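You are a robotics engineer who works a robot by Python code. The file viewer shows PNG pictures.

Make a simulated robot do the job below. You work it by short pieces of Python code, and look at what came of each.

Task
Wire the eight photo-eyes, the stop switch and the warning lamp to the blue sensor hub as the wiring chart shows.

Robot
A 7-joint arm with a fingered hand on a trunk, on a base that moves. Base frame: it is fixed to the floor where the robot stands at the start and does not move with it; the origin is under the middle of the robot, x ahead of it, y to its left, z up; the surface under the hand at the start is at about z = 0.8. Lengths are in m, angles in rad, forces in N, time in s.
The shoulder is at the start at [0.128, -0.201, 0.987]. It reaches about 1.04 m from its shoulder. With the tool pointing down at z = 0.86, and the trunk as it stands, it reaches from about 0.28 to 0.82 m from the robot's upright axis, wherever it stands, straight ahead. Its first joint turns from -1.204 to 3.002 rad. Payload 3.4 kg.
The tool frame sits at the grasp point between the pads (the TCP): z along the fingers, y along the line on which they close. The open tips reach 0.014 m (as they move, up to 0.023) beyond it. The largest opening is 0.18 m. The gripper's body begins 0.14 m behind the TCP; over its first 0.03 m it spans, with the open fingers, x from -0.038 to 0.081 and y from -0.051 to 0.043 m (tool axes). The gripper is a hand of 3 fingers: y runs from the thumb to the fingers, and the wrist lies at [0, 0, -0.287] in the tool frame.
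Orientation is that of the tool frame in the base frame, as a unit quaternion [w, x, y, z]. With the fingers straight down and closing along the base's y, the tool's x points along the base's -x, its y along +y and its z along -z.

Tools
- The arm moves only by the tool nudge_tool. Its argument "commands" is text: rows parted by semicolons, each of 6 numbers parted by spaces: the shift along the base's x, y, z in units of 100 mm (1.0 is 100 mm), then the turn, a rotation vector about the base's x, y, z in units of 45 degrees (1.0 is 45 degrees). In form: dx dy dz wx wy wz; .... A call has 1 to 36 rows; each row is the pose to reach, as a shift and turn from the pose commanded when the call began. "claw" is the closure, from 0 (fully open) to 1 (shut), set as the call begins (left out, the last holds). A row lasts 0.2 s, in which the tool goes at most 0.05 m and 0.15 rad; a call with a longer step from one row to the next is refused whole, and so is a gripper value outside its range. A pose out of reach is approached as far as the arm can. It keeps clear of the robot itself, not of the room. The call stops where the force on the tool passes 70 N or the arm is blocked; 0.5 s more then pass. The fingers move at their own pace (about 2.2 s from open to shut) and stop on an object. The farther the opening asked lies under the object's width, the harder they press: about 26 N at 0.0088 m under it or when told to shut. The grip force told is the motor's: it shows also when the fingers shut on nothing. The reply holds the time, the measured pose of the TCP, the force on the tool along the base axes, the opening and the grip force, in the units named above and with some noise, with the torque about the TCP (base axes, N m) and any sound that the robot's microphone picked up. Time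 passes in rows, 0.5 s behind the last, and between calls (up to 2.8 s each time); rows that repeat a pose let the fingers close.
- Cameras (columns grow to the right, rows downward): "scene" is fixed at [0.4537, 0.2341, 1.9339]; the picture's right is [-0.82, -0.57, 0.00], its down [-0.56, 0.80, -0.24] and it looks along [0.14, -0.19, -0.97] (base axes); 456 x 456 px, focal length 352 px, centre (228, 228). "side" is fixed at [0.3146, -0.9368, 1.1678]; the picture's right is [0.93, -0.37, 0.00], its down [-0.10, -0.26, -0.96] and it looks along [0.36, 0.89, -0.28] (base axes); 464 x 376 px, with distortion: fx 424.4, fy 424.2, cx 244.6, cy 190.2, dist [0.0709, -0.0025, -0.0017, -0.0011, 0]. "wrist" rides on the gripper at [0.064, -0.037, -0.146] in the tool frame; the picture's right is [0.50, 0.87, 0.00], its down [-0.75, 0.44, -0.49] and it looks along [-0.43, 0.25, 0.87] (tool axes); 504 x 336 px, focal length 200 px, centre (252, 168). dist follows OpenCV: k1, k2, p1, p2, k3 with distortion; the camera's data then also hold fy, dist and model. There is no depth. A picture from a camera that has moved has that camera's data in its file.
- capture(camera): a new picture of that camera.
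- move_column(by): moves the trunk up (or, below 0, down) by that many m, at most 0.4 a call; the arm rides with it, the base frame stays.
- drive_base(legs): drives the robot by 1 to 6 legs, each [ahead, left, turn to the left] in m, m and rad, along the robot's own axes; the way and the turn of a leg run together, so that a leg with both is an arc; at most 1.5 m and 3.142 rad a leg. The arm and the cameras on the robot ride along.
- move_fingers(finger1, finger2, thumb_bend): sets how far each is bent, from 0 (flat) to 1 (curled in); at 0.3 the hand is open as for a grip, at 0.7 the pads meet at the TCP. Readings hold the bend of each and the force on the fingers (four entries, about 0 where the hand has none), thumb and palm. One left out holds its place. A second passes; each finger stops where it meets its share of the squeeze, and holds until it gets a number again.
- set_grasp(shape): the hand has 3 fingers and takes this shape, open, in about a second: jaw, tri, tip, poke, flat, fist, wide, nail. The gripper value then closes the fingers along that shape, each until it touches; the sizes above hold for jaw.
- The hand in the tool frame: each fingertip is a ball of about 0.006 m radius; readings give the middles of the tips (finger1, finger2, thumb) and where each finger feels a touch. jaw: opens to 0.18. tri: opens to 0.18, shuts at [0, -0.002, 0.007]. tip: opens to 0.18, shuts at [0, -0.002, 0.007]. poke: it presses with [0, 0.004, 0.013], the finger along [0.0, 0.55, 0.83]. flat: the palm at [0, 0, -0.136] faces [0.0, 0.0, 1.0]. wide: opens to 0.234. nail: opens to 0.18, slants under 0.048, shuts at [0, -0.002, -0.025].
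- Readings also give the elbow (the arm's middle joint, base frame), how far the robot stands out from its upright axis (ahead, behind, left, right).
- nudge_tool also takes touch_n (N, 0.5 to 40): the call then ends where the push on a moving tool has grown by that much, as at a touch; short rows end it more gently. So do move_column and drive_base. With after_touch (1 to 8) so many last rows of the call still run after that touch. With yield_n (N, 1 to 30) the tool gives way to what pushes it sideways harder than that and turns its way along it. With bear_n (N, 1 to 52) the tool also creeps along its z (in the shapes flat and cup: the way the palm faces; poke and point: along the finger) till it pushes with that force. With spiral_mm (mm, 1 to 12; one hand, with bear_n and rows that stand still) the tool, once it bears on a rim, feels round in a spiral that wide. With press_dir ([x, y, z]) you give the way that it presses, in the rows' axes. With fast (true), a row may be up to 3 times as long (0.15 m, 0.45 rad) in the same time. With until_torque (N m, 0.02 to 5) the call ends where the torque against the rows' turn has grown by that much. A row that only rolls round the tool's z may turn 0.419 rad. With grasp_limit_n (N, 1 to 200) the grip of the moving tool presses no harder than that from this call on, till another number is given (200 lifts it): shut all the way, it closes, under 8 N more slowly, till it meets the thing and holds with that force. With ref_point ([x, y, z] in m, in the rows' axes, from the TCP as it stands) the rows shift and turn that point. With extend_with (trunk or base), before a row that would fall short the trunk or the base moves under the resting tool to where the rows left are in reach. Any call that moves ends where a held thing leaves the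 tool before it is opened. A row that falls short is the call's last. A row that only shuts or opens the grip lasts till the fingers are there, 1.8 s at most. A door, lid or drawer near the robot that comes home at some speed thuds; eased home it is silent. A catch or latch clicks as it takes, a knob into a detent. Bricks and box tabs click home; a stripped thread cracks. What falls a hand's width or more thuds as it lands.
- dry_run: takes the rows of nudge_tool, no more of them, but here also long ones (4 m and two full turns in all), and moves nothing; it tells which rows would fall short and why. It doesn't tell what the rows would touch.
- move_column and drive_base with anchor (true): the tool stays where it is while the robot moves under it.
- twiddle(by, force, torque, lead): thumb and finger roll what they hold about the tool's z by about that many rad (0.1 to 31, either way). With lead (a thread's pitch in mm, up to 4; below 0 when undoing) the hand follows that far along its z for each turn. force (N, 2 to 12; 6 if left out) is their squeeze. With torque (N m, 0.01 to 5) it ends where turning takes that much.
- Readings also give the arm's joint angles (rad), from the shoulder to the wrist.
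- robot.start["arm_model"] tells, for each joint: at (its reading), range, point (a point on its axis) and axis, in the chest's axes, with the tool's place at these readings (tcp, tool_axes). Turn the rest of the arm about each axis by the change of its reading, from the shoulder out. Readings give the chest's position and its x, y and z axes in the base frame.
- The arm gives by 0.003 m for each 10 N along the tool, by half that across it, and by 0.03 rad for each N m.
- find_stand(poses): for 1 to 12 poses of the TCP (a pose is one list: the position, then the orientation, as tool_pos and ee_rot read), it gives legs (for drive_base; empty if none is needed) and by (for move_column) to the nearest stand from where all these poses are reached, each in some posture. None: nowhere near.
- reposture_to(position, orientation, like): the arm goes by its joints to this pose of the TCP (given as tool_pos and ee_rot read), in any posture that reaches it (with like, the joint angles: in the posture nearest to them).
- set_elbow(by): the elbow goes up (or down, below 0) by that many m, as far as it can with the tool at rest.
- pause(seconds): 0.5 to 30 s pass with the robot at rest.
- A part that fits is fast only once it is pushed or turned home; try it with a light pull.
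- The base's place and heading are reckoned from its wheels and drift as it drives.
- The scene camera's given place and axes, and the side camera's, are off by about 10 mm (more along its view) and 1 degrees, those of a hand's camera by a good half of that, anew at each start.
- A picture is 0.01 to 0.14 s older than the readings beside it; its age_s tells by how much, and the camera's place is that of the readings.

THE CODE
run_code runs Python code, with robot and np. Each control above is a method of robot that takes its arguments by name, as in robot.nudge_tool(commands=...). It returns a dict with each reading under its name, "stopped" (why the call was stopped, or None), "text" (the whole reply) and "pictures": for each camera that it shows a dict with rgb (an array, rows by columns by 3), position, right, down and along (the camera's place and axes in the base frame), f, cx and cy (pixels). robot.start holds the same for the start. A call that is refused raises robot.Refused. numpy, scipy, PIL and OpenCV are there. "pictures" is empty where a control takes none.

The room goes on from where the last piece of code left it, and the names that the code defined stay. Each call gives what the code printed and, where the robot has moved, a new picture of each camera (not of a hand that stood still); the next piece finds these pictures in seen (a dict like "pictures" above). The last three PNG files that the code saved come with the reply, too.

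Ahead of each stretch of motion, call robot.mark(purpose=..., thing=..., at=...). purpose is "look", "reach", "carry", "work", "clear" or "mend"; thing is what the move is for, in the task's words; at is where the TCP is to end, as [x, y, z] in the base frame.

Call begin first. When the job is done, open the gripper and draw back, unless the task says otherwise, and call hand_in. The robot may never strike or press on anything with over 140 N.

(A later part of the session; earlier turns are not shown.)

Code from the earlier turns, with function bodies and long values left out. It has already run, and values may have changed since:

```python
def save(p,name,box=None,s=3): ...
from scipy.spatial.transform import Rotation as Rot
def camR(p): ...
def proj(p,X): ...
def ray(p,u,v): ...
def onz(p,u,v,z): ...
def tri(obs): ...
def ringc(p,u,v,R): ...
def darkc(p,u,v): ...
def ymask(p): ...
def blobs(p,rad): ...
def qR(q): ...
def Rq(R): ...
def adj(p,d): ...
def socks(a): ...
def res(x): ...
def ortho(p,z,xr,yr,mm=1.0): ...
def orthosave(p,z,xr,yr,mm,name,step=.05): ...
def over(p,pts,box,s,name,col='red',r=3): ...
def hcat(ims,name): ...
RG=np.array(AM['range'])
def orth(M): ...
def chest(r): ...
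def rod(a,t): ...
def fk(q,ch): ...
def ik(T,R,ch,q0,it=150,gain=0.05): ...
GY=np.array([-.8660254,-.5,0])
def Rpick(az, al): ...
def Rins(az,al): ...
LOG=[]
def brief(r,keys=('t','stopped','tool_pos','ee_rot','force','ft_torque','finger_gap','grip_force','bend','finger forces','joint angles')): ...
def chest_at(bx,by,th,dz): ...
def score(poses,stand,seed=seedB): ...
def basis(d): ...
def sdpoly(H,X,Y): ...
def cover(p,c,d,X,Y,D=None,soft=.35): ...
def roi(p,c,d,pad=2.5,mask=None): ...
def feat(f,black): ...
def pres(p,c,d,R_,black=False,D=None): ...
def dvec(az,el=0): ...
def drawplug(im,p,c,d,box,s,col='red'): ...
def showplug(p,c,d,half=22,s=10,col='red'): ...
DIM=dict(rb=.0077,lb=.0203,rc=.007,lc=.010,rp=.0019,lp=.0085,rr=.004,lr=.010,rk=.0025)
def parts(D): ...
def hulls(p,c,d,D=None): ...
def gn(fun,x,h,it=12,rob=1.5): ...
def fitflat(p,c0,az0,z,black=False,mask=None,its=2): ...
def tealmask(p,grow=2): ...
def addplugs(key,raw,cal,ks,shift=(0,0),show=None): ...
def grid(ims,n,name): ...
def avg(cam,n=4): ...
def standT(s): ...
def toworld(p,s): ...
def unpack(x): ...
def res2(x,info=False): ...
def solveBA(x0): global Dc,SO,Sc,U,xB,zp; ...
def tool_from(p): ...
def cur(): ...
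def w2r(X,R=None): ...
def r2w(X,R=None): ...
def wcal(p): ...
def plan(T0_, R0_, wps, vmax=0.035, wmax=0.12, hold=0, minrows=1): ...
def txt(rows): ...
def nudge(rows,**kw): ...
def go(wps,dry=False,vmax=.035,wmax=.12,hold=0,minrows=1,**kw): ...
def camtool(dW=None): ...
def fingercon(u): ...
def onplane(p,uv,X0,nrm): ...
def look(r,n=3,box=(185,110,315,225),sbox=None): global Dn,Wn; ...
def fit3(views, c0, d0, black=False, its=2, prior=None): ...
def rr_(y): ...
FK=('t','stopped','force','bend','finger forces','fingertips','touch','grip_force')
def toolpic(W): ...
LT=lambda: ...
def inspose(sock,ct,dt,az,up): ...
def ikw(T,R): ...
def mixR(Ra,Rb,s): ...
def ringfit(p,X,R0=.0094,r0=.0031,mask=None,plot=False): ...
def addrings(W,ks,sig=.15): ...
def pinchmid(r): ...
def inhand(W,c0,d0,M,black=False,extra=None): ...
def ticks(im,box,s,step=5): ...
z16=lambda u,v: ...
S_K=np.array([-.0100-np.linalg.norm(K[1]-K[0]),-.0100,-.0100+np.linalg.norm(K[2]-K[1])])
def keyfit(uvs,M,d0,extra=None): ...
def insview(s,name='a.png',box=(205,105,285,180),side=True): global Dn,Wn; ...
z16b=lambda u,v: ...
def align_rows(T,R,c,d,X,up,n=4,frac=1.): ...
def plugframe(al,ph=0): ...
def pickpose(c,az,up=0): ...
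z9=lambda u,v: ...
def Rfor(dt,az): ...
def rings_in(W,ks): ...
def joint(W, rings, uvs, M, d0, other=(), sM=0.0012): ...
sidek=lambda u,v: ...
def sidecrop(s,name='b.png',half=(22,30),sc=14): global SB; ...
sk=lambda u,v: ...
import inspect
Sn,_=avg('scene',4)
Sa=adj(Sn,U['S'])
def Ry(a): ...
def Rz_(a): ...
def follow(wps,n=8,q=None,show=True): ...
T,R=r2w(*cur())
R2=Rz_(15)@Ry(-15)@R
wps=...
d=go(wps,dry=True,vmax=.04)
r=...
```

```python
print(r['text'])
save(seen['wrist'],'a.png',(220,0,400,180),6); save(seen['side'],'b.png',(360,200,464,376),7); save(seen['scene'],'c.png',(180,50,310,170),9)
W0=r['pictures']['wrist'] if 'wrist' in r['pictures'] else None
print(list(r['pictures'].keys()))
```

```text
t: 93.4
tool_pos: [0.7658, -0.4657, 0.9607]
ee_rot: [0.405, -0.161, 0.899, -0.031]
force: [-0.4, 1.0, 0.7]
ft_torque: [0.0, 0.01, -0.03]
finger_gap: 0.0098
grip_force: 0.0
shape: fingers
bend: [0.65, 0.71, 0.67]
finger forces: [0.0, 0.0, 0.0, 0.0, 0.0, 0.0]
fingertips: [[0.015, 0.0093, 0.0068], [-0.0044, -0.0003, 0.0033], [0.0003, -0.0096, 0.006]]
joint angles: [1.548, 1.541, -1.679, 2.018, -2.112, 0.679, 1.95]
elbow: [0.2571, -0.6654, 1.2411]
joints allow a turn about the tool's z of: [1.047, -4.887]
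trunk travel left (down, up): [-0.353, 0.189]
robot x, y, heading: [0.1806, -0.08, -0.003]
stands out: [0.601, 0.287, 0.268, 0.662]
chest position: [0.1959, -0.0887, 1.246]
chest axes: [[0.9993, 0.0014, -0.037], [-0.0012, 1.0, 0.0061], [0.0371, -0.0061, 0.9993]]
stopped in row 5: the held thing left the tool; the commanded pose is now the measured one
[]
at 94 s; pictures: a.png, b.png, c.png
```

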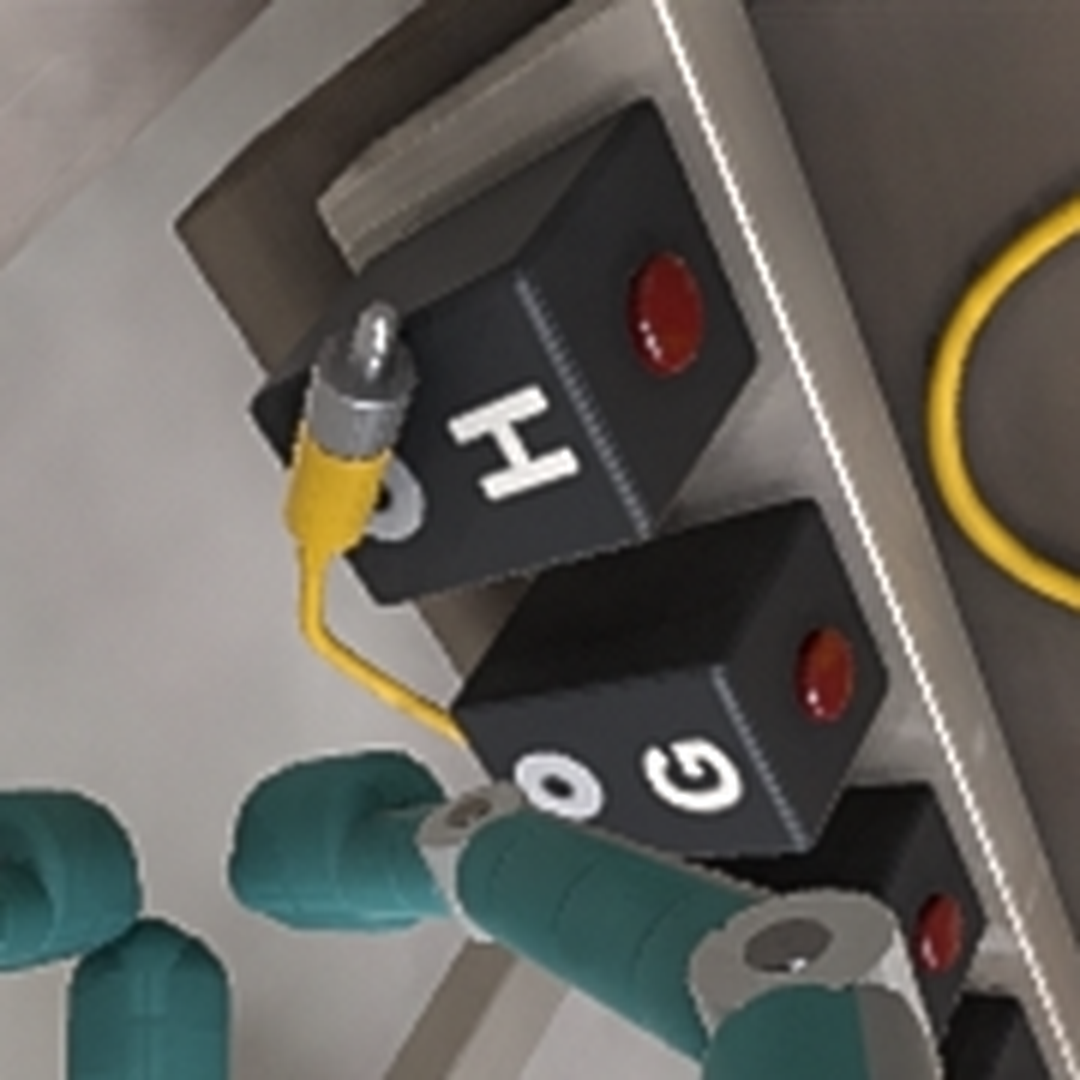

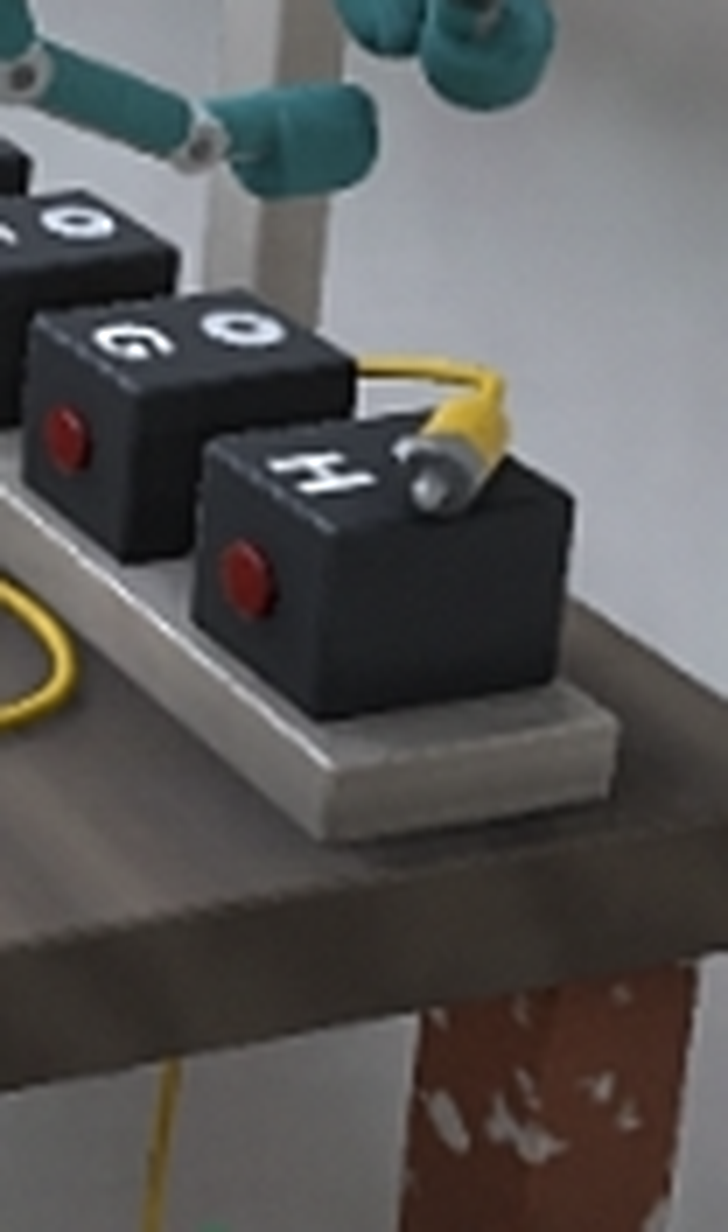

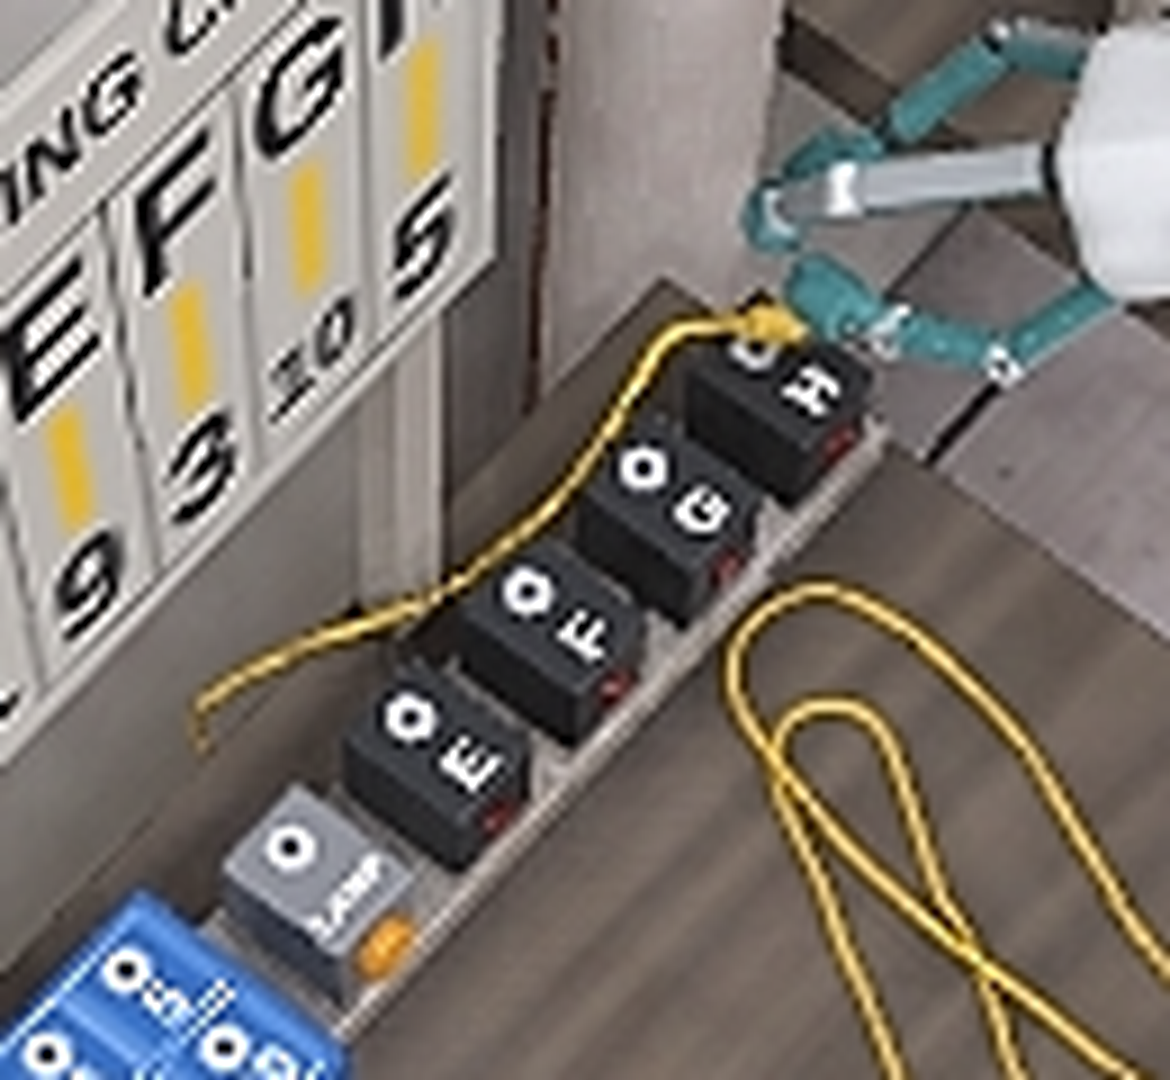

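```python
Wn,_=avg('wrist',1); Dn,_=avg('side',1)
save(Wn,'a.png',(220,0,400,180),6); save(Dn,'b.png',(360,200,464,376),7)
for i,q in enumerate(LOG):
    if 'fingertips' in q:
        t=np.array(q['fingertips']); 
        print(i,q['t'],q.get('shape'),q.get('bend'),'F',q.get('finger forces'),'d2t %.1f d1t %.1f d12 %.1f'%(1000*np.linalg.norm(t[1]-t[2]),1000*np.linalg.norm(t[0]-t[2]),1000*np.linalg.norm(t[0]-t[1])),(t*1000).round(1).tolist(),[None if (x is None or isinstance(x,str)) else (np.array(x)*1000).round(1).tolist() for x in (q.get('touch') or [])],'z',q['tool_pos'][2], 'f',q['force'])
```

```text
0.8203 f [-0.3, 0.2, 1.7]
5 18.0 jaw [0.72, 0.7, 0.67] F [0.0, 6.4, 0.1, 0.0, 0.1, 0.0] d2t 17.9 d1t 10.8 d12 9.9 [[3.6, -0.4, 3.6], [-2.2, 7.6, 4.4], [-0.3, -10.0, 6.7]] [None, [-1.6, 4.8, 9.9], None] z 0.8202 f [0.6, 0.4, 4.6]
6 20.2 jaw [0.67, 0.68, 0.68] F [0.1, 0.0, 0.0, 0.0, 0.0, 0.0] d2t 20.5 d1t 20.6 d12 19.7 [[9.7, 6.4, 7.8], [-10.0, 5.6, 7.4], [0.5, -12.0, 6.7]] [] z 0.8272 f [-0.6, 0.7, 0.4]
7 22.1 jaw [0.67, 0.68, 0.68] F [0.1, 0.0, 0.1, 0.0, 0.0, 0.0] d2t 20.5 d1t 20.6 d12 19.7 [[9.7, 6.4, 7.8], [-10.0, 5.6, 7.4], [0.5, -12.0, 6.7]] [] z 0.837 f [-0.5, 0.8, -0.3]
8 23.0 fingers [0.7, 0.7, 0.61] F [0.1, 0.0, 0.0, 0.0, 0.0, 0.0] d2t 29.2 d1t 31.5 d12 12.0 [[5.7, 4.9, 8.3], [-6.1, 2.6, 8.0], [-0.2, -26.0, 7.8]] [] z 0.8371 f [0.1, -0.2, -0.7]
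9 25.2 fingers [0.7, 0.7, 0.6] F [0.1, 0.0, 0.0, 0.0, 0.0, 0.0] d2t 31.5 d1t 32.0 d12 11.7 [[6.1, 3.5, 9.0], [-5.4, 3.1, 7.1], [0.0, -27.9, 7.0]] [] z 0.8159 f [0.0, 0.7, -0.9]
10 25.7 fingers [0.7, 0.7, 0.61] F [0.0, 1.4, 0.0, 0.1, 3.5, 0.0] d2t 29.8 d1t 30.2 d12 11.8 [[6.1, 3.5, 9.0], [-5.5, 3.2, 7.1], [0.3, -26.0, 6.7]] [None, [-11.5, 5.4, 8.0], [-3.7, -27.9, 13.4]] z 0.816 f [1.4, -1.0, 4.5]
11 26.8 fingers [0.7, 0.7, 0.65] F [2.3, 7.8, 0.0, 0.1, 6.5, 0.0] d2t 23.7 d1t 23.1 d12 10.6 [[5.2, 3.3, 5.5], [-5.3, 4.0, 6.6], [-0.1, -19.1, 7.5]] [[4.5, -0.7, 9.5], [-10.2, 2.5, 6.8], [-1.1, -16.6, 10.5]] z 0.816 f [0.4, 0.5, 4.5]
12 28.4 fingers [0.69, 0.7, 0.68] F [0.1, 0.1, 0.0, 0.0, 0.1, 0.0] d2t 14.2 d1t 15.9 d12 12.7 [[7.5, 4.0, 8.1], [-5.2, 3.2, 7.6], [0.0, -10.0, 7.2]] [] z 0.8437 f [0.1, 0.3, -1.0]
13 29.3 fingers [0.69, 0.7, 0.6] F [0.0, 0.1, 0.0, 0.1, 0.0, 0.0] d2t 32.5 d1t 33.2 d12 12.1 [[6.9, 3.3, 7.0], [-5.2, 3.2, 7.6], [-0.6, -29.0, 7.1]] [] z 0.8434 f [0.1, -1.0, 0.1]
14 31.1 fingers [0.69, 0.7, 0.6] F [0.0, 0.0, 0.1, 0.0, 0.0, 0.0] d2t 32.5 d1t 33.2 d12 12.1 [[6.9, 3.3, 7.0], [-5.2, 3.2, 7.6], [-0.6, -29.0, 7.1]] [] z 0.8163 f [0.0, -0.7, 0.6]
15 32.2 fingers [0.69, 0.7, 0.63] F [0.1, 0.0, 0.1, 0.1, 3.3, 0.0] d2t 29.6 d1t 30.1 d12 12.1 [[6.9, 3.3, 7.0], [-5.2, 3.2, 7.6], [-0.2, -25.9, 9.3]] [None, None, [-4.2, -27.8, 16.2]] z 0.8159 f [0.3, -2.2, 3.0]
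16 33.3 fingers [0.69, 0.7, 0.63] F [0.1, 0.1, 0.0, 0.0, 1.3, 0.1] d2t 29.6 d1t 30.1 d12 12.1 [[6.9, 3.3, 7.0], [-5.2, 3.2, 7.6], [-0.2, -25.9, 9.3]] [None, None, [-3.9, -27.7, 16.8]] z 0.817 f [-0.9, -0.3, 0.7]
17 34.2 fingers [0.69, 0.7, 0.64] F [0.0, 0.1, 0.0, 0.0, 2.7, 0.0] d2t 28.3 d1t 28.8 d12 12.1 [[6.9, 3.3, 7.0], [-5.2, 3.2, 7.6], [0.0, -24.5, 10.3]] [None, None, [-4.2, -26.6, 17.1]] z 0.8175 f [-0.3, -2.0, 2.8]
18 35.3 fingers [0.69, 0.7, 0.62] F [0.0, 0.1, 0.1, 0.1, 3.6, 0.0] d2t 33.6 d1t 34.1 d12 12.1 [[6.9, 3.3, 7.0], [-5.2, 3.2, 7.6], [-0.2, -30.0, 8.4]] [None, None, [-3.7, -32.3, 16.2]] z 0.8182 f [1.1, 0.4, 4.3]
19 36.2 fingers [0.69, 0.7, 0.62] F [0.0, 0.0, 0.0, 0.0, 3.5, 0.0] d2t 33.0 d1t 33.3 d12 12.1 [[6.9, 3.3, 7.0], [-5.2, 3.2, 7.6], [0.4, -29.3, 9.2]] [None, None, [-4.5, -31.6, 15.6]] z 0.8172 f [-1.0, -1.3, 3.2]
20 37.6 fingers [0.69, 0.7, 0.63] F [0.1, 1.8, 0.1, 0.1, 0.0, 0.0] d2t 29.6 d1t 30.1 d12 12.1 [[6.9, 3.3, 7.0], [-5.2, 3.2, 7.6], [-0.2, -25.9, 9.3]] [None, [-12.8, 3.6, 8.3], None] z 0.8162 f [1.1, 0.5, 1.9]
21 38.9 fingers [0.69, 0.7, 0.66] F [0.0, 4.8, 0.0, 0.1, 2.4, 0.0] d2t 24.5 d1t 24.2 d12 11.7 [[6.9, 3.3, 7.0], [-4.8, 4.1, 7.7], [0.2, -19.9, 8.9]] [None, [-10.3, 3.0, 7.3], [-0.6, -15.2, 9.8]] z 0.8164 f [0.2, 0.0, 2.9]
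22 40.3 fingers [0.7, 0.69, 0.66] F [0.2, 1.7, 0.0, 0.0, 1.7, 0.1] d2t 25.2 d1t 24.0 d12 13.4 [[6.8, 3.7, 6.7], [-6.5, 5.1, 7.7], [0.0, -19.1, 10.1]] [None, [-6.4, 0.6, 8.0], [-1.0, -14.0, 9.8]] z 0.8317 f [-0.6, -0.1, -0.2]
23 42.3 fingers [0.7, 0.69, 0.66] F [0.2, 1.8, 0.1, 0.1, 1.7, 0.1] d2t 25.2 d1t 24.0 d12 13.4 [[6.8, 3.7, 6.7], [-6.5, 5.1, 7.7], [0.0, -19.1, 10.1]] [None, [-5.8, 0.4, 7.9], [-0.7, -14.7, 10.0]] z 0.8321 f [-0.2, -1.8, 0.2]
24 42.9 fingers [0.7, 0.69, 0.66] F [0.0, 1.4, 0.0, 0.0, 1.5, 0.1] d2t 25.5 d1t 24.0 d12 14.2 [[6.8, 3.7, 6.7], [-7.1, 5.4, 8.8], [0.0, -19.1, 10.1]] [None, [-6.4, 0.4, 9.7], [-1.3, -13.8, 10.1]] z 0.831 f [-0.2, 0.1, 0.6]
25 43.8 fingers [0.7, 0.68, 0.67] F [1.0, 1.9, 0.1, 0.1, 2.5, 0.1] d2t 25.1 d1t 20.6 d12 15.1 [[5.7, 2.9, 8.0], [-8.8, 6.4, 10.4], [0.4, -16.9, 9.8]] [[3.9, -0.9, 12.4], [-7.2, 0.7, 9.9], [-0.4, -12.0, 9.7]] z 0.831 f [-0.4, 0.1, -0.5]
26 48.6 fingers [0.7, 0.68, 0.67] F [0.0, 2.2, 0.0, 0.0, 2.3, 0.1] d2t 25.1 d1t 20.6 d12 15.1 [[5.7, 2.9, 8.0], [-8.8, 6.4, 10.4], [0.3, -17.0, 9.0]] [None, [-7.6, 0.6, 10.4], [-1.4, -12.3, 10.0]] z 0.9425 f [0.1, 0.2, -0.5]
27 52.9 fingers [0.7, 0.67, 0.68] F [0.0, 1.6, 0.0, 0.0, 1.7, 0.1] d2t 25.3 d1t 21.0 d12 16.1 [[4.8, 3.8, 6.9], [-10.6, 6.4, 10.7], [0.2, -16.5, 10.0]] [None, [-9.8, 0.5, 10.1], [-2.9, -12.0, 9.4]] z 0.9065 f [0.5, -0.3, -0.6]
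28 53.7 fingers [0.7, 0.66, 0.68] F [0.0, 0.8, 0.0, 0.0, 1.0, 0.1] d2t 23.5 d1t 19.6 d12 17.5 [[4.8, 3.8, 6.9], [-12.2, 5.6, 10.8], [-0.6, -14.8, 10.1]] [None, [-10.4, 1.8, 11.9], [-3.9, -11.9, 10.3]] z 0.9084 f [0.2, -0.2, -0.9]
29 54.6 fingers [0.73, 0.67, 0.69] F [1.9, 3.8, 0.0, 0.1, 3.9, 0.1] d2t 22.7 d1t 14.5 d12 15.0 [[-1.5, -1.0, 1.3], [-10.1, 6.8, 10.8], [0.2, -13.3, 8.7]] [[-3.3, -3.4, 6.4], [-8.5, 2.1, 10.7], [-3.2, -10.3, 10.0]] z 0.9085 f [0.2, 0.6, -0.3]
30 55.4 fingers [0.73, 0.68, 0.69] F [0.0, 0.0, 0.0, 0.0, 0.0, 0.0] d2t 17.0 d1t 10.1 d12 11.9 [[-0.6, -1.1, 3.3], [-7.9, 5.3, 10.1], [-0.4, -9.9, 8.3]] [] z 0.9085 f [-0.1, 0.1, -0.5]
31 59.6 jaw [0.64, 0.64, 0.63] F [0.0, 0.0, 0.0, 0.1, 0.1, 0.0] d2t 35.3 d1t 36.1 d12 36.4 [[18.3, 9.8, 7.3], [-18.1, 9.6, 7.0], [-0.5, -21.0, 7.0]] [] z 0.8485 f [-1.0, 0.0, -0.1]
32 61.6 jaw [0.64, 0.64, 0.63] F [0.0, 0.1, 0.0, 0.0, 0.0, 0.0] d2t 36.1 d1t 36.1 d12 36.0 [[18.3, 9.8, 7.3], [-17.7, 10.7, 7.6], [-0.5, -21.0, 7.0]] [] z 0.8212 f [-0.5, -0.1, 0.2]
33 63.1 jaw [0.64, 0.64, 0.63] F [0.0, 0.1, 0.0, 0.1, 0.8, 0.1] d2t 34.8 d1t 35.2 d12 36.1 [[18.3, 9.8, 7.3], [-17.8, 9.8, 7.3], [-0.1, -20.2, 7.1]] [None, None, [-3.6, -22.4, 13.8]] z 0.8206 f [0.5, -0.8, 1.2]
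34 64.4 fingers [0.65, 0.69, 0.66] F [0.0, 1.7, 0.0, 0.1, 1.7, 0.1] d2t 23.5 d1t 30.6 d12 23.8 [[15.0, 9.3, 6.8], [-8.2, 4.8, 4.4], [-0.4, -17.1, 7.6]] [None, [-7.1, 0.7, 6.0], [-2.1, -12.8, 7.5]] z 0.8204 f [0.2, 0.2, 0.1]
35 65.9 fingers [0.65, 0.69, 0.65] F [0.0, 1.6, 0.0, 0.0, 1.8, 0.1] d2t 24.1 d1t 30.3 d12 23.0 [[15.0, 9.3, 6.8], [-7.7, 6.0, 5.4], [-0.2, -16.9, 7.0]] [None, [-6.9, 0.3, 6.2], [-1.5, -13.0, 7.4]] z 0.8458 f [-0.1, 0.1, 0.2]
36 66.8 fingers [0.65, 0.69, 0.66] F [0.0, 4.0, 0.0, 0.0, 4.1, 0.0] d2t 21.5 d1t 27.6 d12 22.8 [[15.0, 9.3, 6.8], [-7.5, 6.2, 5.2], [-0.1, -13.8, 7.7]] [None, [-5.6, 2.2, 5.0], [-2.3, -11.0, 7.8]] z 0.8459 f [-0.1, -0.4, -0.4]
37 68.1 fingers [0.65, 0.69, 0.66] F [0.1, 4.1, 0.1, 0.0, 4.1, 0.0] d2t 21.5 d1t 27.6 d12 22.8 [[15.0, 9.3, 6.8], [-7.5, 6.2, 5.2], [-0.1, -13.8, 7.7]] [None, [-5.8, 1.6, 5.5], [-1.9, -11.3, 6.6]] z 0.8658 f [-0.4, 0.6, 0.3]
38 72.3 fingers [0.65, 0.7, 0.66] F [0.0, 4.0, 0.0, 0.0, 3.8, 0.0] d2t 20.5 d1t 27.6 d12 20.6 [[15.0, 9.3, 6.8], [-5.0, 5.7, 3.6], [-0.1, -13.8, 7.7]] [None, [-6.1, 1.6, 6.1], [-2.4, -11.4, 7.9]] z 0.9207 f [0.6, -0.5, -0.4]
39 73.9 fingers [0.65, 0.7, 0.66] F [0.0, 4.0, 0.0, 0.0, 3.6, 0.1] d2t 20.5 d1t 27.6 d12 20.6 [[15.0, 9.3, 6.8], [-5.0, 5.7, 3.6], [-0.1, -13.8, 7.7]] [None, [-5.9, 1.7, 5.4], [-1.8, -10.8, 8.2]] z 0.9057 f [0.3, 0.4, -0.1]
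40 75.6 fingers [0.65, 0.7, 0.66] F [0.1, 3.8, 0.1, 0.1, 3.8, 0.1] d2t 20.5 d1t 27.6 d12 20.6 [[15.0, 9.3, 6.8], [-5.0, 5.7, 3.6], [-0.1, -13.8, 7.7]] [None, [-6.2, 2.0, 6.0], [-2.4, -11.0, 7.5]] z 0.9012 f [0.2, -1.0, 0.6]
41 81.7 fingers [0.65, 0.69, 0.66] F [0.1, 4.3, 0.0, 0.0, 3.8, 0.1] d2t 19.4 d1t 27.6 d12 22.4 [[15.0, 9.3, 6.8], [-6.7, 4.2, 4.8], [-0.1, -13.8, 7.7]] [None, [-6.7, 0.9, 6.3], [-2.4, -11.2, 7.3]] z 0.8999 f [0.8, -0.1, 4.3]
42 93.4 fingers [0.65, 0.71, 0.67] F [0.0, 0.0, 0.0, 0.0, 0.0, 0.0] d2t 10.8 d1t 24.0 d12 21.9 [[15.0, 9.3, 6.8], [-4.4, -0.3, 3.3], [0.3, -9.6, 6.0]] [] z 0.9607 f [-0.4, 1.0, 0.7]
at 97 s; pictures: a.png, b.png
```

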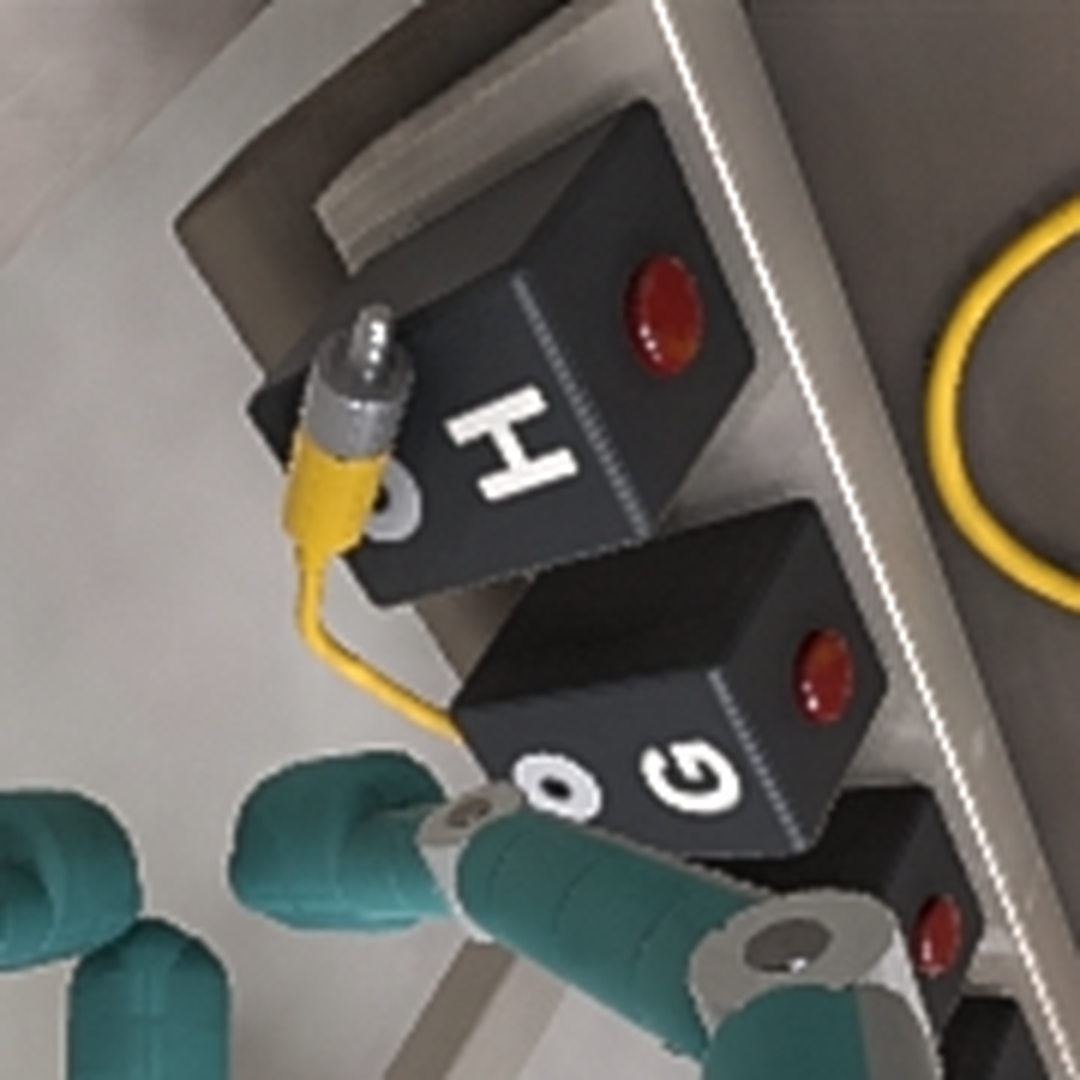

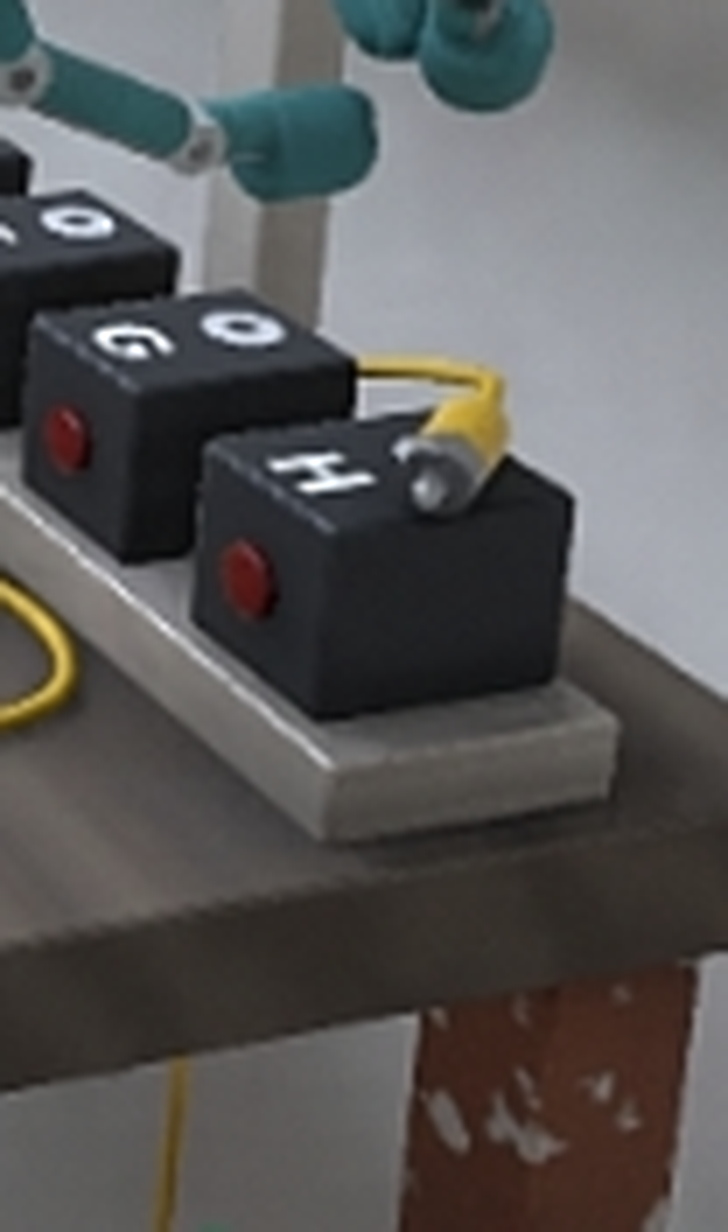

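```python
Wn,_=avg('wrist',3); Dn,_=avg('side',3); Sn,_=avg('scene',3)
Wa=wcal(Wn); Da=adj(Dn,U['D']); Sa=adj(Sn,U['S'])
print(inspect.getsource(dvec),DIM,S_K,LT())
x,e=fitflat(Wa,(0.783,-0.478),1.0,0.8675+.0075,its=4); print(x,e)
c1=np.r_[x[:2],.875]; d1=dvec(x[2])
hcat([showplug(Wa,c1,d1,40,8),showplug(Da,c1,d1,25,12),showplug(Sa,c1,d1,20,14)],'a.png')
```

```text
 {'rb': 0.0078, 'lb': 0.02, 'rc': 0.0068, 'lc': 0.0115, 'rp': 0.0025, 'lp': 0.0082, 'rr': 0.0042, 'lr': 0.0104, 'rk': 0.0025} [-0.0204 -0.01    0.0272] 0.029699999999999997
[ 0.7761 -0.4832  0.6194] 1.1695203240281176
at 97 s; pictures: a.png
```

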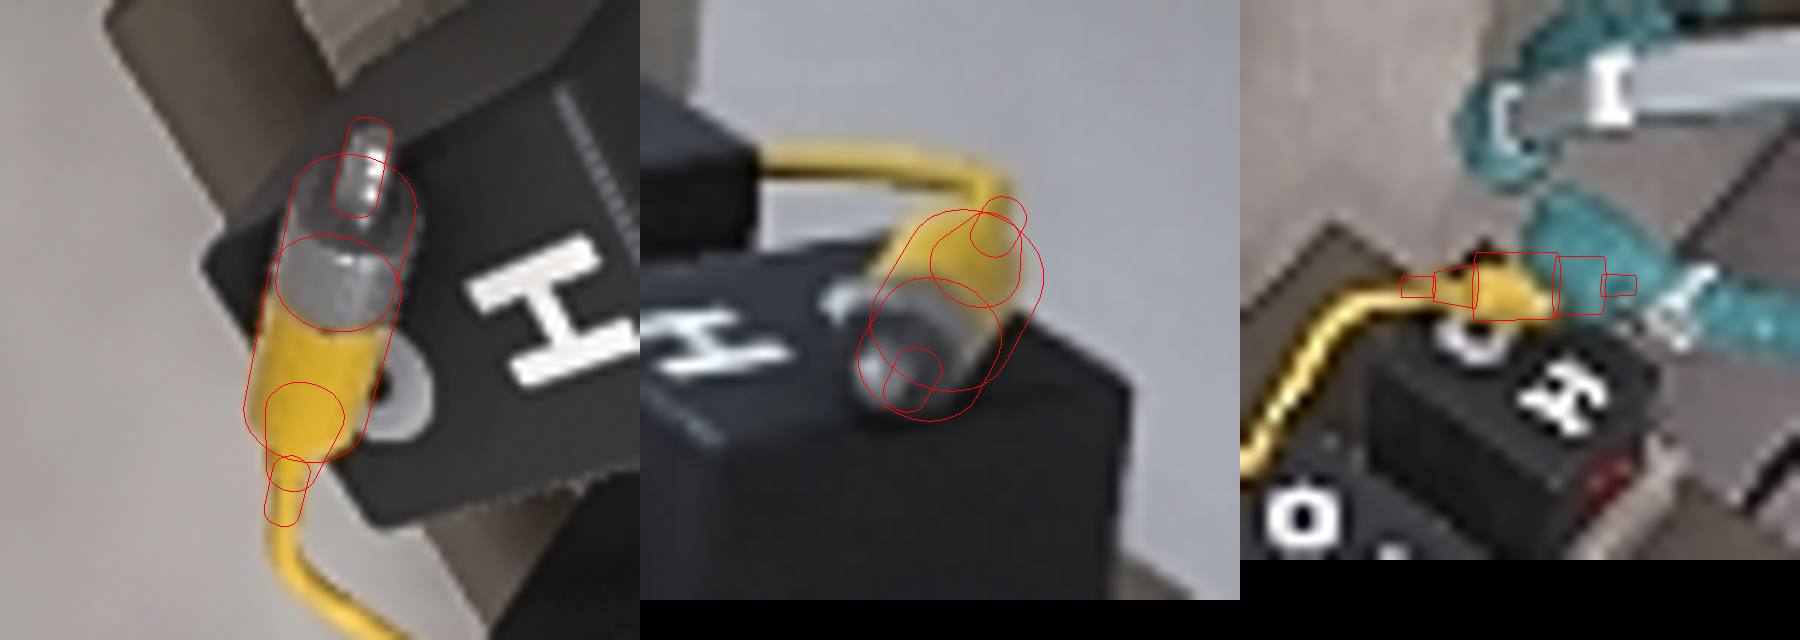

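```python
def hline(p,u,v):
    d=ray(p,u,v)[:2]; return p['position'][:2],d/np.linalg.norm(d)
Ls=[hline(Sa,612/2.5,10),hline(Sa,686/2.5,5),hline(Wa,100,95),hline(Wa,100,195)]
print(Ls)
save(Wn,'a.png',None,2.5)
def pinchpose(P,az,al,r_,up=0):
    R=Rpick(az,al); M=.5*r_*GY+np.array([0,0,.007]); return np.array(P)-R@M+[0,0,up],R
Pg=c1+d1*(-.0188)
Tg,Rg=pinchpose(Pg,x[2],np.radians(102),.0135); print(Tg,Rg.round(2), 'wrist',Tg-Rg[:,2]*.287,'cam',Tg+Rg@[.064,-.037,-.146])
T,R=r2w(*cur())
q=follow([(Tg+[0,0,.03],Rg),(Tg,Rg)])
for pit in(0,-25,-45):
    R3=Ry(pit)@Rg
    follow([(Tg+[0,0,.03],Rg),(np.array([.72,-.36,1.12]),mixR(Rg,R3,.5)),(np.array([.71,-.26,1.40]),R3),(np.array([.69,-.26,1.60]),R3),(np.array([.45,-.41,1.56]),R3)]); print()
```

```text
[(array([0.4507, 0.2366]), array([ 0.5163, -0.8564])), (array([0.4507, 0.2366]), array([ 0.4317, -0.902 ])), (array([ 0.6253, -0.5279]), array([ 0.9745, -0.2244])), (array([ 0.6253, -0.5279]), array([0.9998, 0.0186]))]
[ 0.7849 -0.4769  0.8804] [[-0.4  -0.9   0.17]
 [-0.9   0.42  0.12]
 [-0.18 -0.1  -0.98]] wrist [ 0.7363 -0.5116  1.1612] cam [ 0.7679 -0.5677  1.0156]
[ 0.785 -0.477  0.91 ] [ 1.46  1.15 -1.52  1.37 -1.53  1.29  0.63] e 0.000 worst 0.59 elbow [ 0.4  -0.62  1.22]
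[ 0.785 -0.477  0.88 ] [ 1.41  1.14 -1.53  1.35 -1.54  1.23  0.62] e 0.000 worst 0.73 elbow [ 0.4  -0.62  1.21]
[ 0.785 -0.477  0.91 ] [ 1.46  1.15 -1.52  1.37 -1.53  1.29  0.63] e 0.000 worst 0.59 elbow [ 0.4  -0.62  1.22]
[ 0.72 -0.36  1.12] [ 1.98  1.1  -1.66  1.67 -1.37  1.59  1.01] e 0.000 worst 0.42 elbow [ 0.4  -0.61  1.31]
[ 0.71 -0.26  1.4 ] [ 2.54  0.63 -1.95  1.17 -0.94  1.84  0.97] e 0.000 worst 0.17 elbow [ 0.42 -0.49  1.5 ]
[ 0.69 -0.26  1.6 ] [ 2.63  0.08 -2.57  0.03 -0.23  2.01  0.46] e 0.133 worst -0.14 elbow [ 0.44 -0.3   1.56]
[ 0.45 -0.41  1.56] [ 2.97  0.81 -2.19  1.11 -0.8   2.01  0.83] e 0.151 worst -0.15 elbow [ 0.29 -0.55  1.52]

[ 0.785 -0.477  0.91 ] [ 1.46  1.15 -1.52  1.37 -1.53  1.29  0.63] e 0.000 worst 0.59 elbow [ 0.4  -0.62  1.22]
[ 0.72 -0.36  1.12] [ 1.85  1.23 -1.48  1.88 -1.53  1.48  1.08] e 0.000 worst 0.53 elbow [ 0.37 -0.64  1.29]
[ 0.71 -0.26  1.4 ] [ 2.44  0.87 -1.58  1.61 -1.33  1.65  1.2 ] e 0.000 worst 0.36 elbow [ 0.39 -0.56  1.45]
[ 0.69 -0.26  1.6 ] [ 2.73  0.53 -1.74  0.91 -1.16  1.87  0.87] e 0.000 worst 0.14 elbow [ 0.37 -0.45  1.56]
[ 0.45 -0.41  1.56] [ 2.97  1.02 -1.67  1.38 -1.08  2.01  0.99] e 0.077 worst -0.08 elbow [ 0.26 -0.6   1.47]

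[ 0.785 -0.477  0.91 ] [ 1.46  1.15 -1.52  1.37 -1.53  1.29  0.63] e 0.000 worst 0.59 elbow [ 0.4  -0.62  1.22]
[ 0.72 -0.36  1.12] [ 1.75  1.32 -1.36  2.03 -1.66  1.36  1.13] e 0.000 worst 0.48 elbow [ 0.33 -0.65  1.27]
[ 0.71 -0.26  1.4 ] [ 2.3   1.02 -1.34  1.95 -1.62  1.53  1.35] e 0.000 worst 0.45 elbow [ 0.38 -0.6   1.4 ]
[ 0.69 -0.26  1.6 ] [ 2.6   0.75 -1.39  1.36 -1.49  1.71  1.07] e 0.000 worst 0.29 elbow [ 0.37 -0.52  1.5 ]
[ 0.45 -0.41  1.56] [ 2.95  1.17 -1.36  1.64 -1.23  2.01  1.04] e 0.024 worst -0.02 elbow [ 0.24 -0.63  1.42]
at 97 s; pictures: a.png
```

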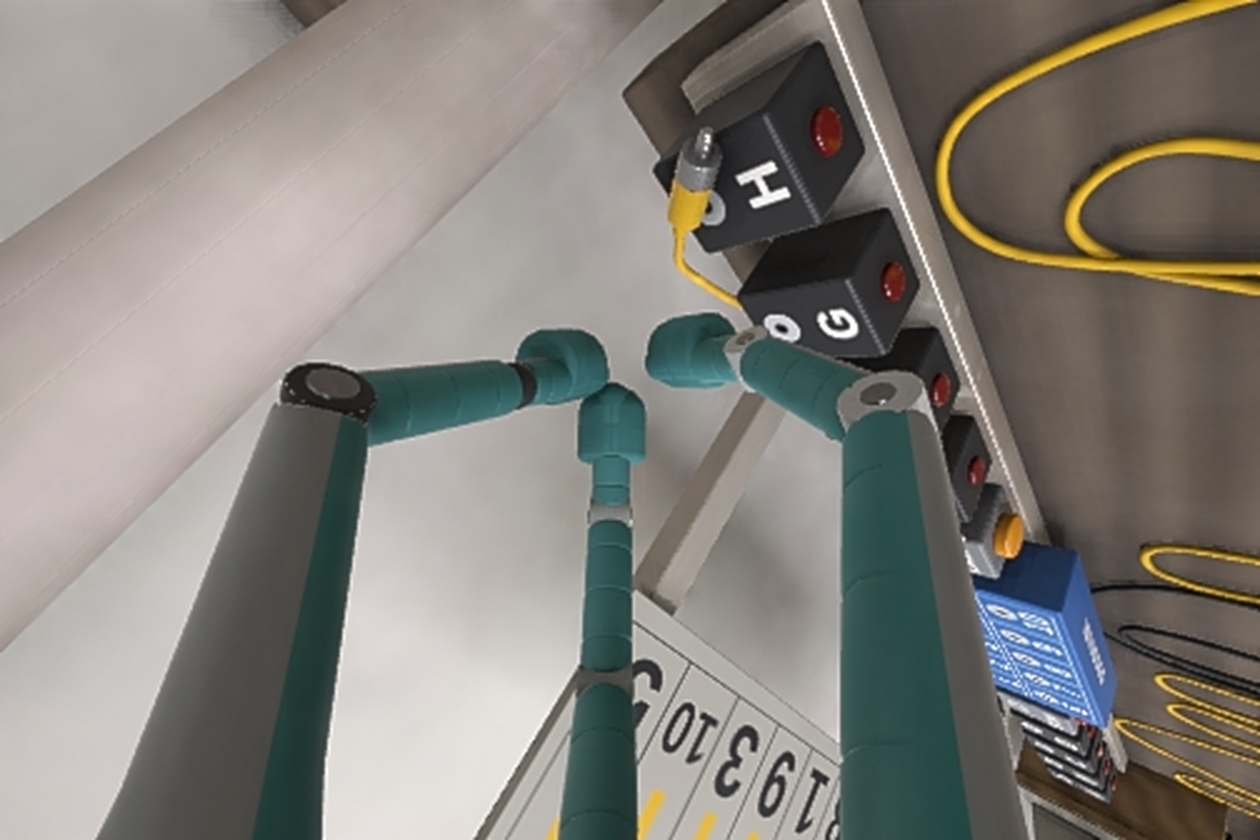

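```python
robot.mark(purpose='mend',thing='yellow lead lying on photo-eye H',at=Tg.tolist())
r=robot.move_fingers(finger1=.5,finger2=.672,thumb_bend=.672); LOG.append(r)
r=go([(Tg+[0,0,.024],Rg)]); brief(r,FK)
Wn,_=avg('wrist',3); Wa=wcal(Wn); Dn,_=avg('side',3); Da=adj(Dn,U['D'])
x2,e=fitflat(Wa,c1,x[2],0.875,mask=tealmask(Wa) if False else None,its=3); print(x2,e)
T,R=r2w(*tool_from(Wn)); tips=[T+R@np.array(t) for t in r['fingertips']]; print(np.round(tips,4))
c2=np.r_[x2[:2],.875]
hcat([showplug(Wa,c2,dvec(x2[2]),50,7),over(Da,tips,(385,205,464,290),8,None)],'a.png')
```

```text
rows 10 miss mm [-1.5  2.  -0.1] deg [ 0.16 -0.07 -0.01]
t=101.4; stopped=None; force=[-0.1, -0.2, 0.8]; bend=[0.5, 0.67, 0.67]; finger forces=[0.0, 0.1, 0.0, 0.0, 0.0, 0.0]; fingertips=[[0.044, 0.0261, 0.0075], [-0.0113, 0.0075, 0.0076], [0.0006, -0.0134, 0.0076]]; touch=None; grip_force=0.1
[ 0.7788 -0.4821  0.5749] 1.6708804853813464
[[ 0.7436 -0.5025  0.8862]
 [ 0.7824 -0.4606  0.8982]
 [ 0.7965 -0.4801  0.8982]]
at 101 s; pictures: scene, wrist, side, a.png
```

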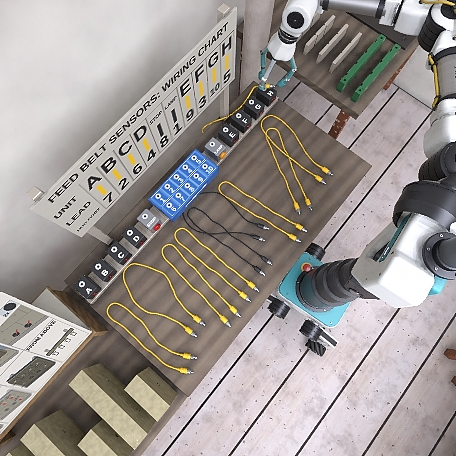

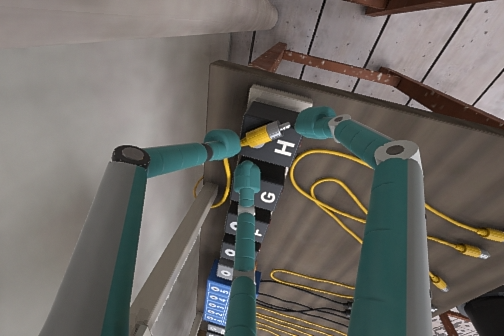

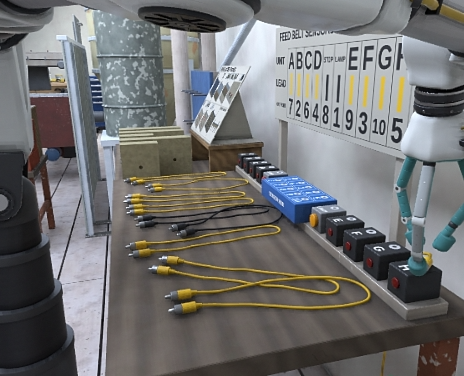

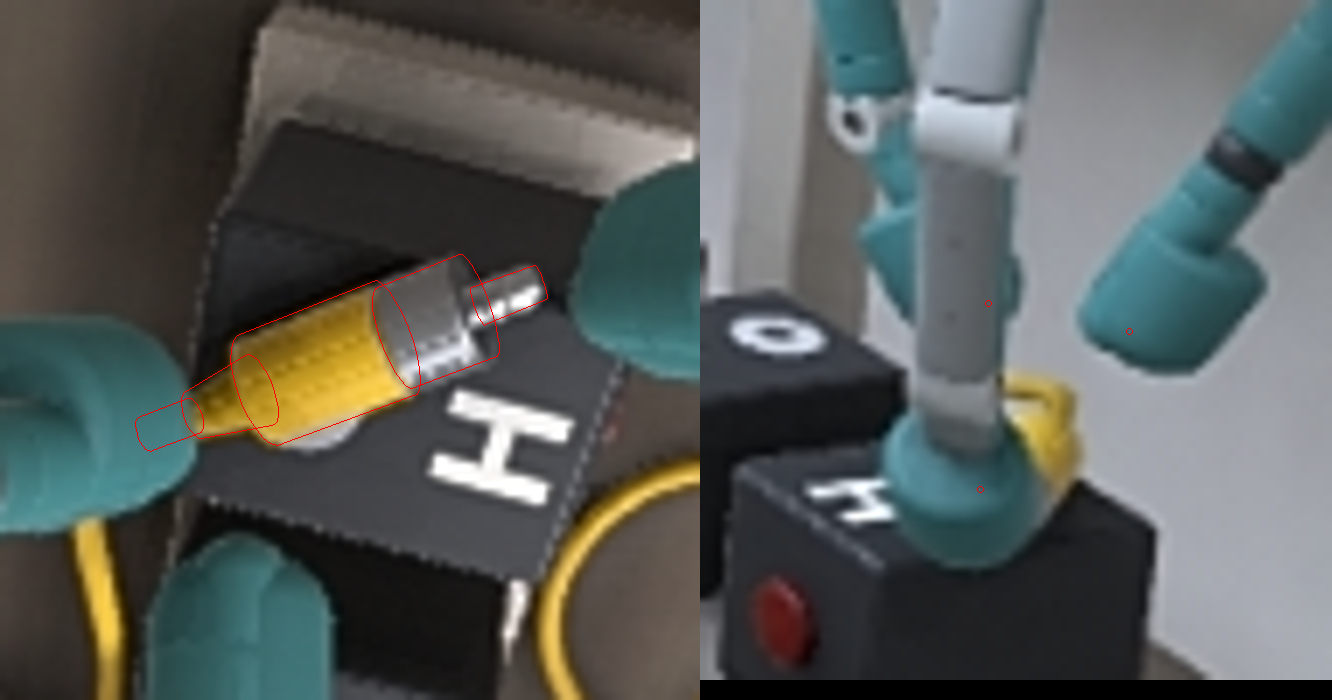

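```python
d2=dvec(x2[2]); P=c2+d2*(-.0185)
mid=(tips[1]+tips[2])/2; dl=P-mid; print(dl)
T,R=r2w(*cur())
r=go([(T+np.r_[dl[:2]*.9,-.008],R),(T+np.r_[dl[:2],dl[2]-.0005],R)],vmax=.012,hold=1); brief(r,FK)
T,R=look(r,sbox=(395,225,464,295)); print([np.round(T+R@np.array(t),4) for t in r['fingertips']])
```

```text
[ 0.0049 -0.0016 -0.0232]
rows 5 miss mm [ 1.1 -2.1  1.8] deg [-0.    0.05  0.02]
t=103.0; stopped=None; force=[0.3, 0.1, 1.2]; bend=[0.5, 0.67, 0.67]; finger forces=[0.0, 0.1, 0.1, 0.1, 0.1, 0.0]; fingertips=[[0.044, 0.0261, 0.0075], [-0.0113, 0.0075, 0.0076], [0.0006, -0.0134, 0.0076]]; touch=None; grip_force=0.7
[array([ 0.7496, -0.5062,  0.8643]), array([ 0.7885, -0.4643,  0.8763]), array([ 0.8025, -0.4838,  0.8762])]
at 103 s; pictures: scene, wrist, side, a.png, b.png
```

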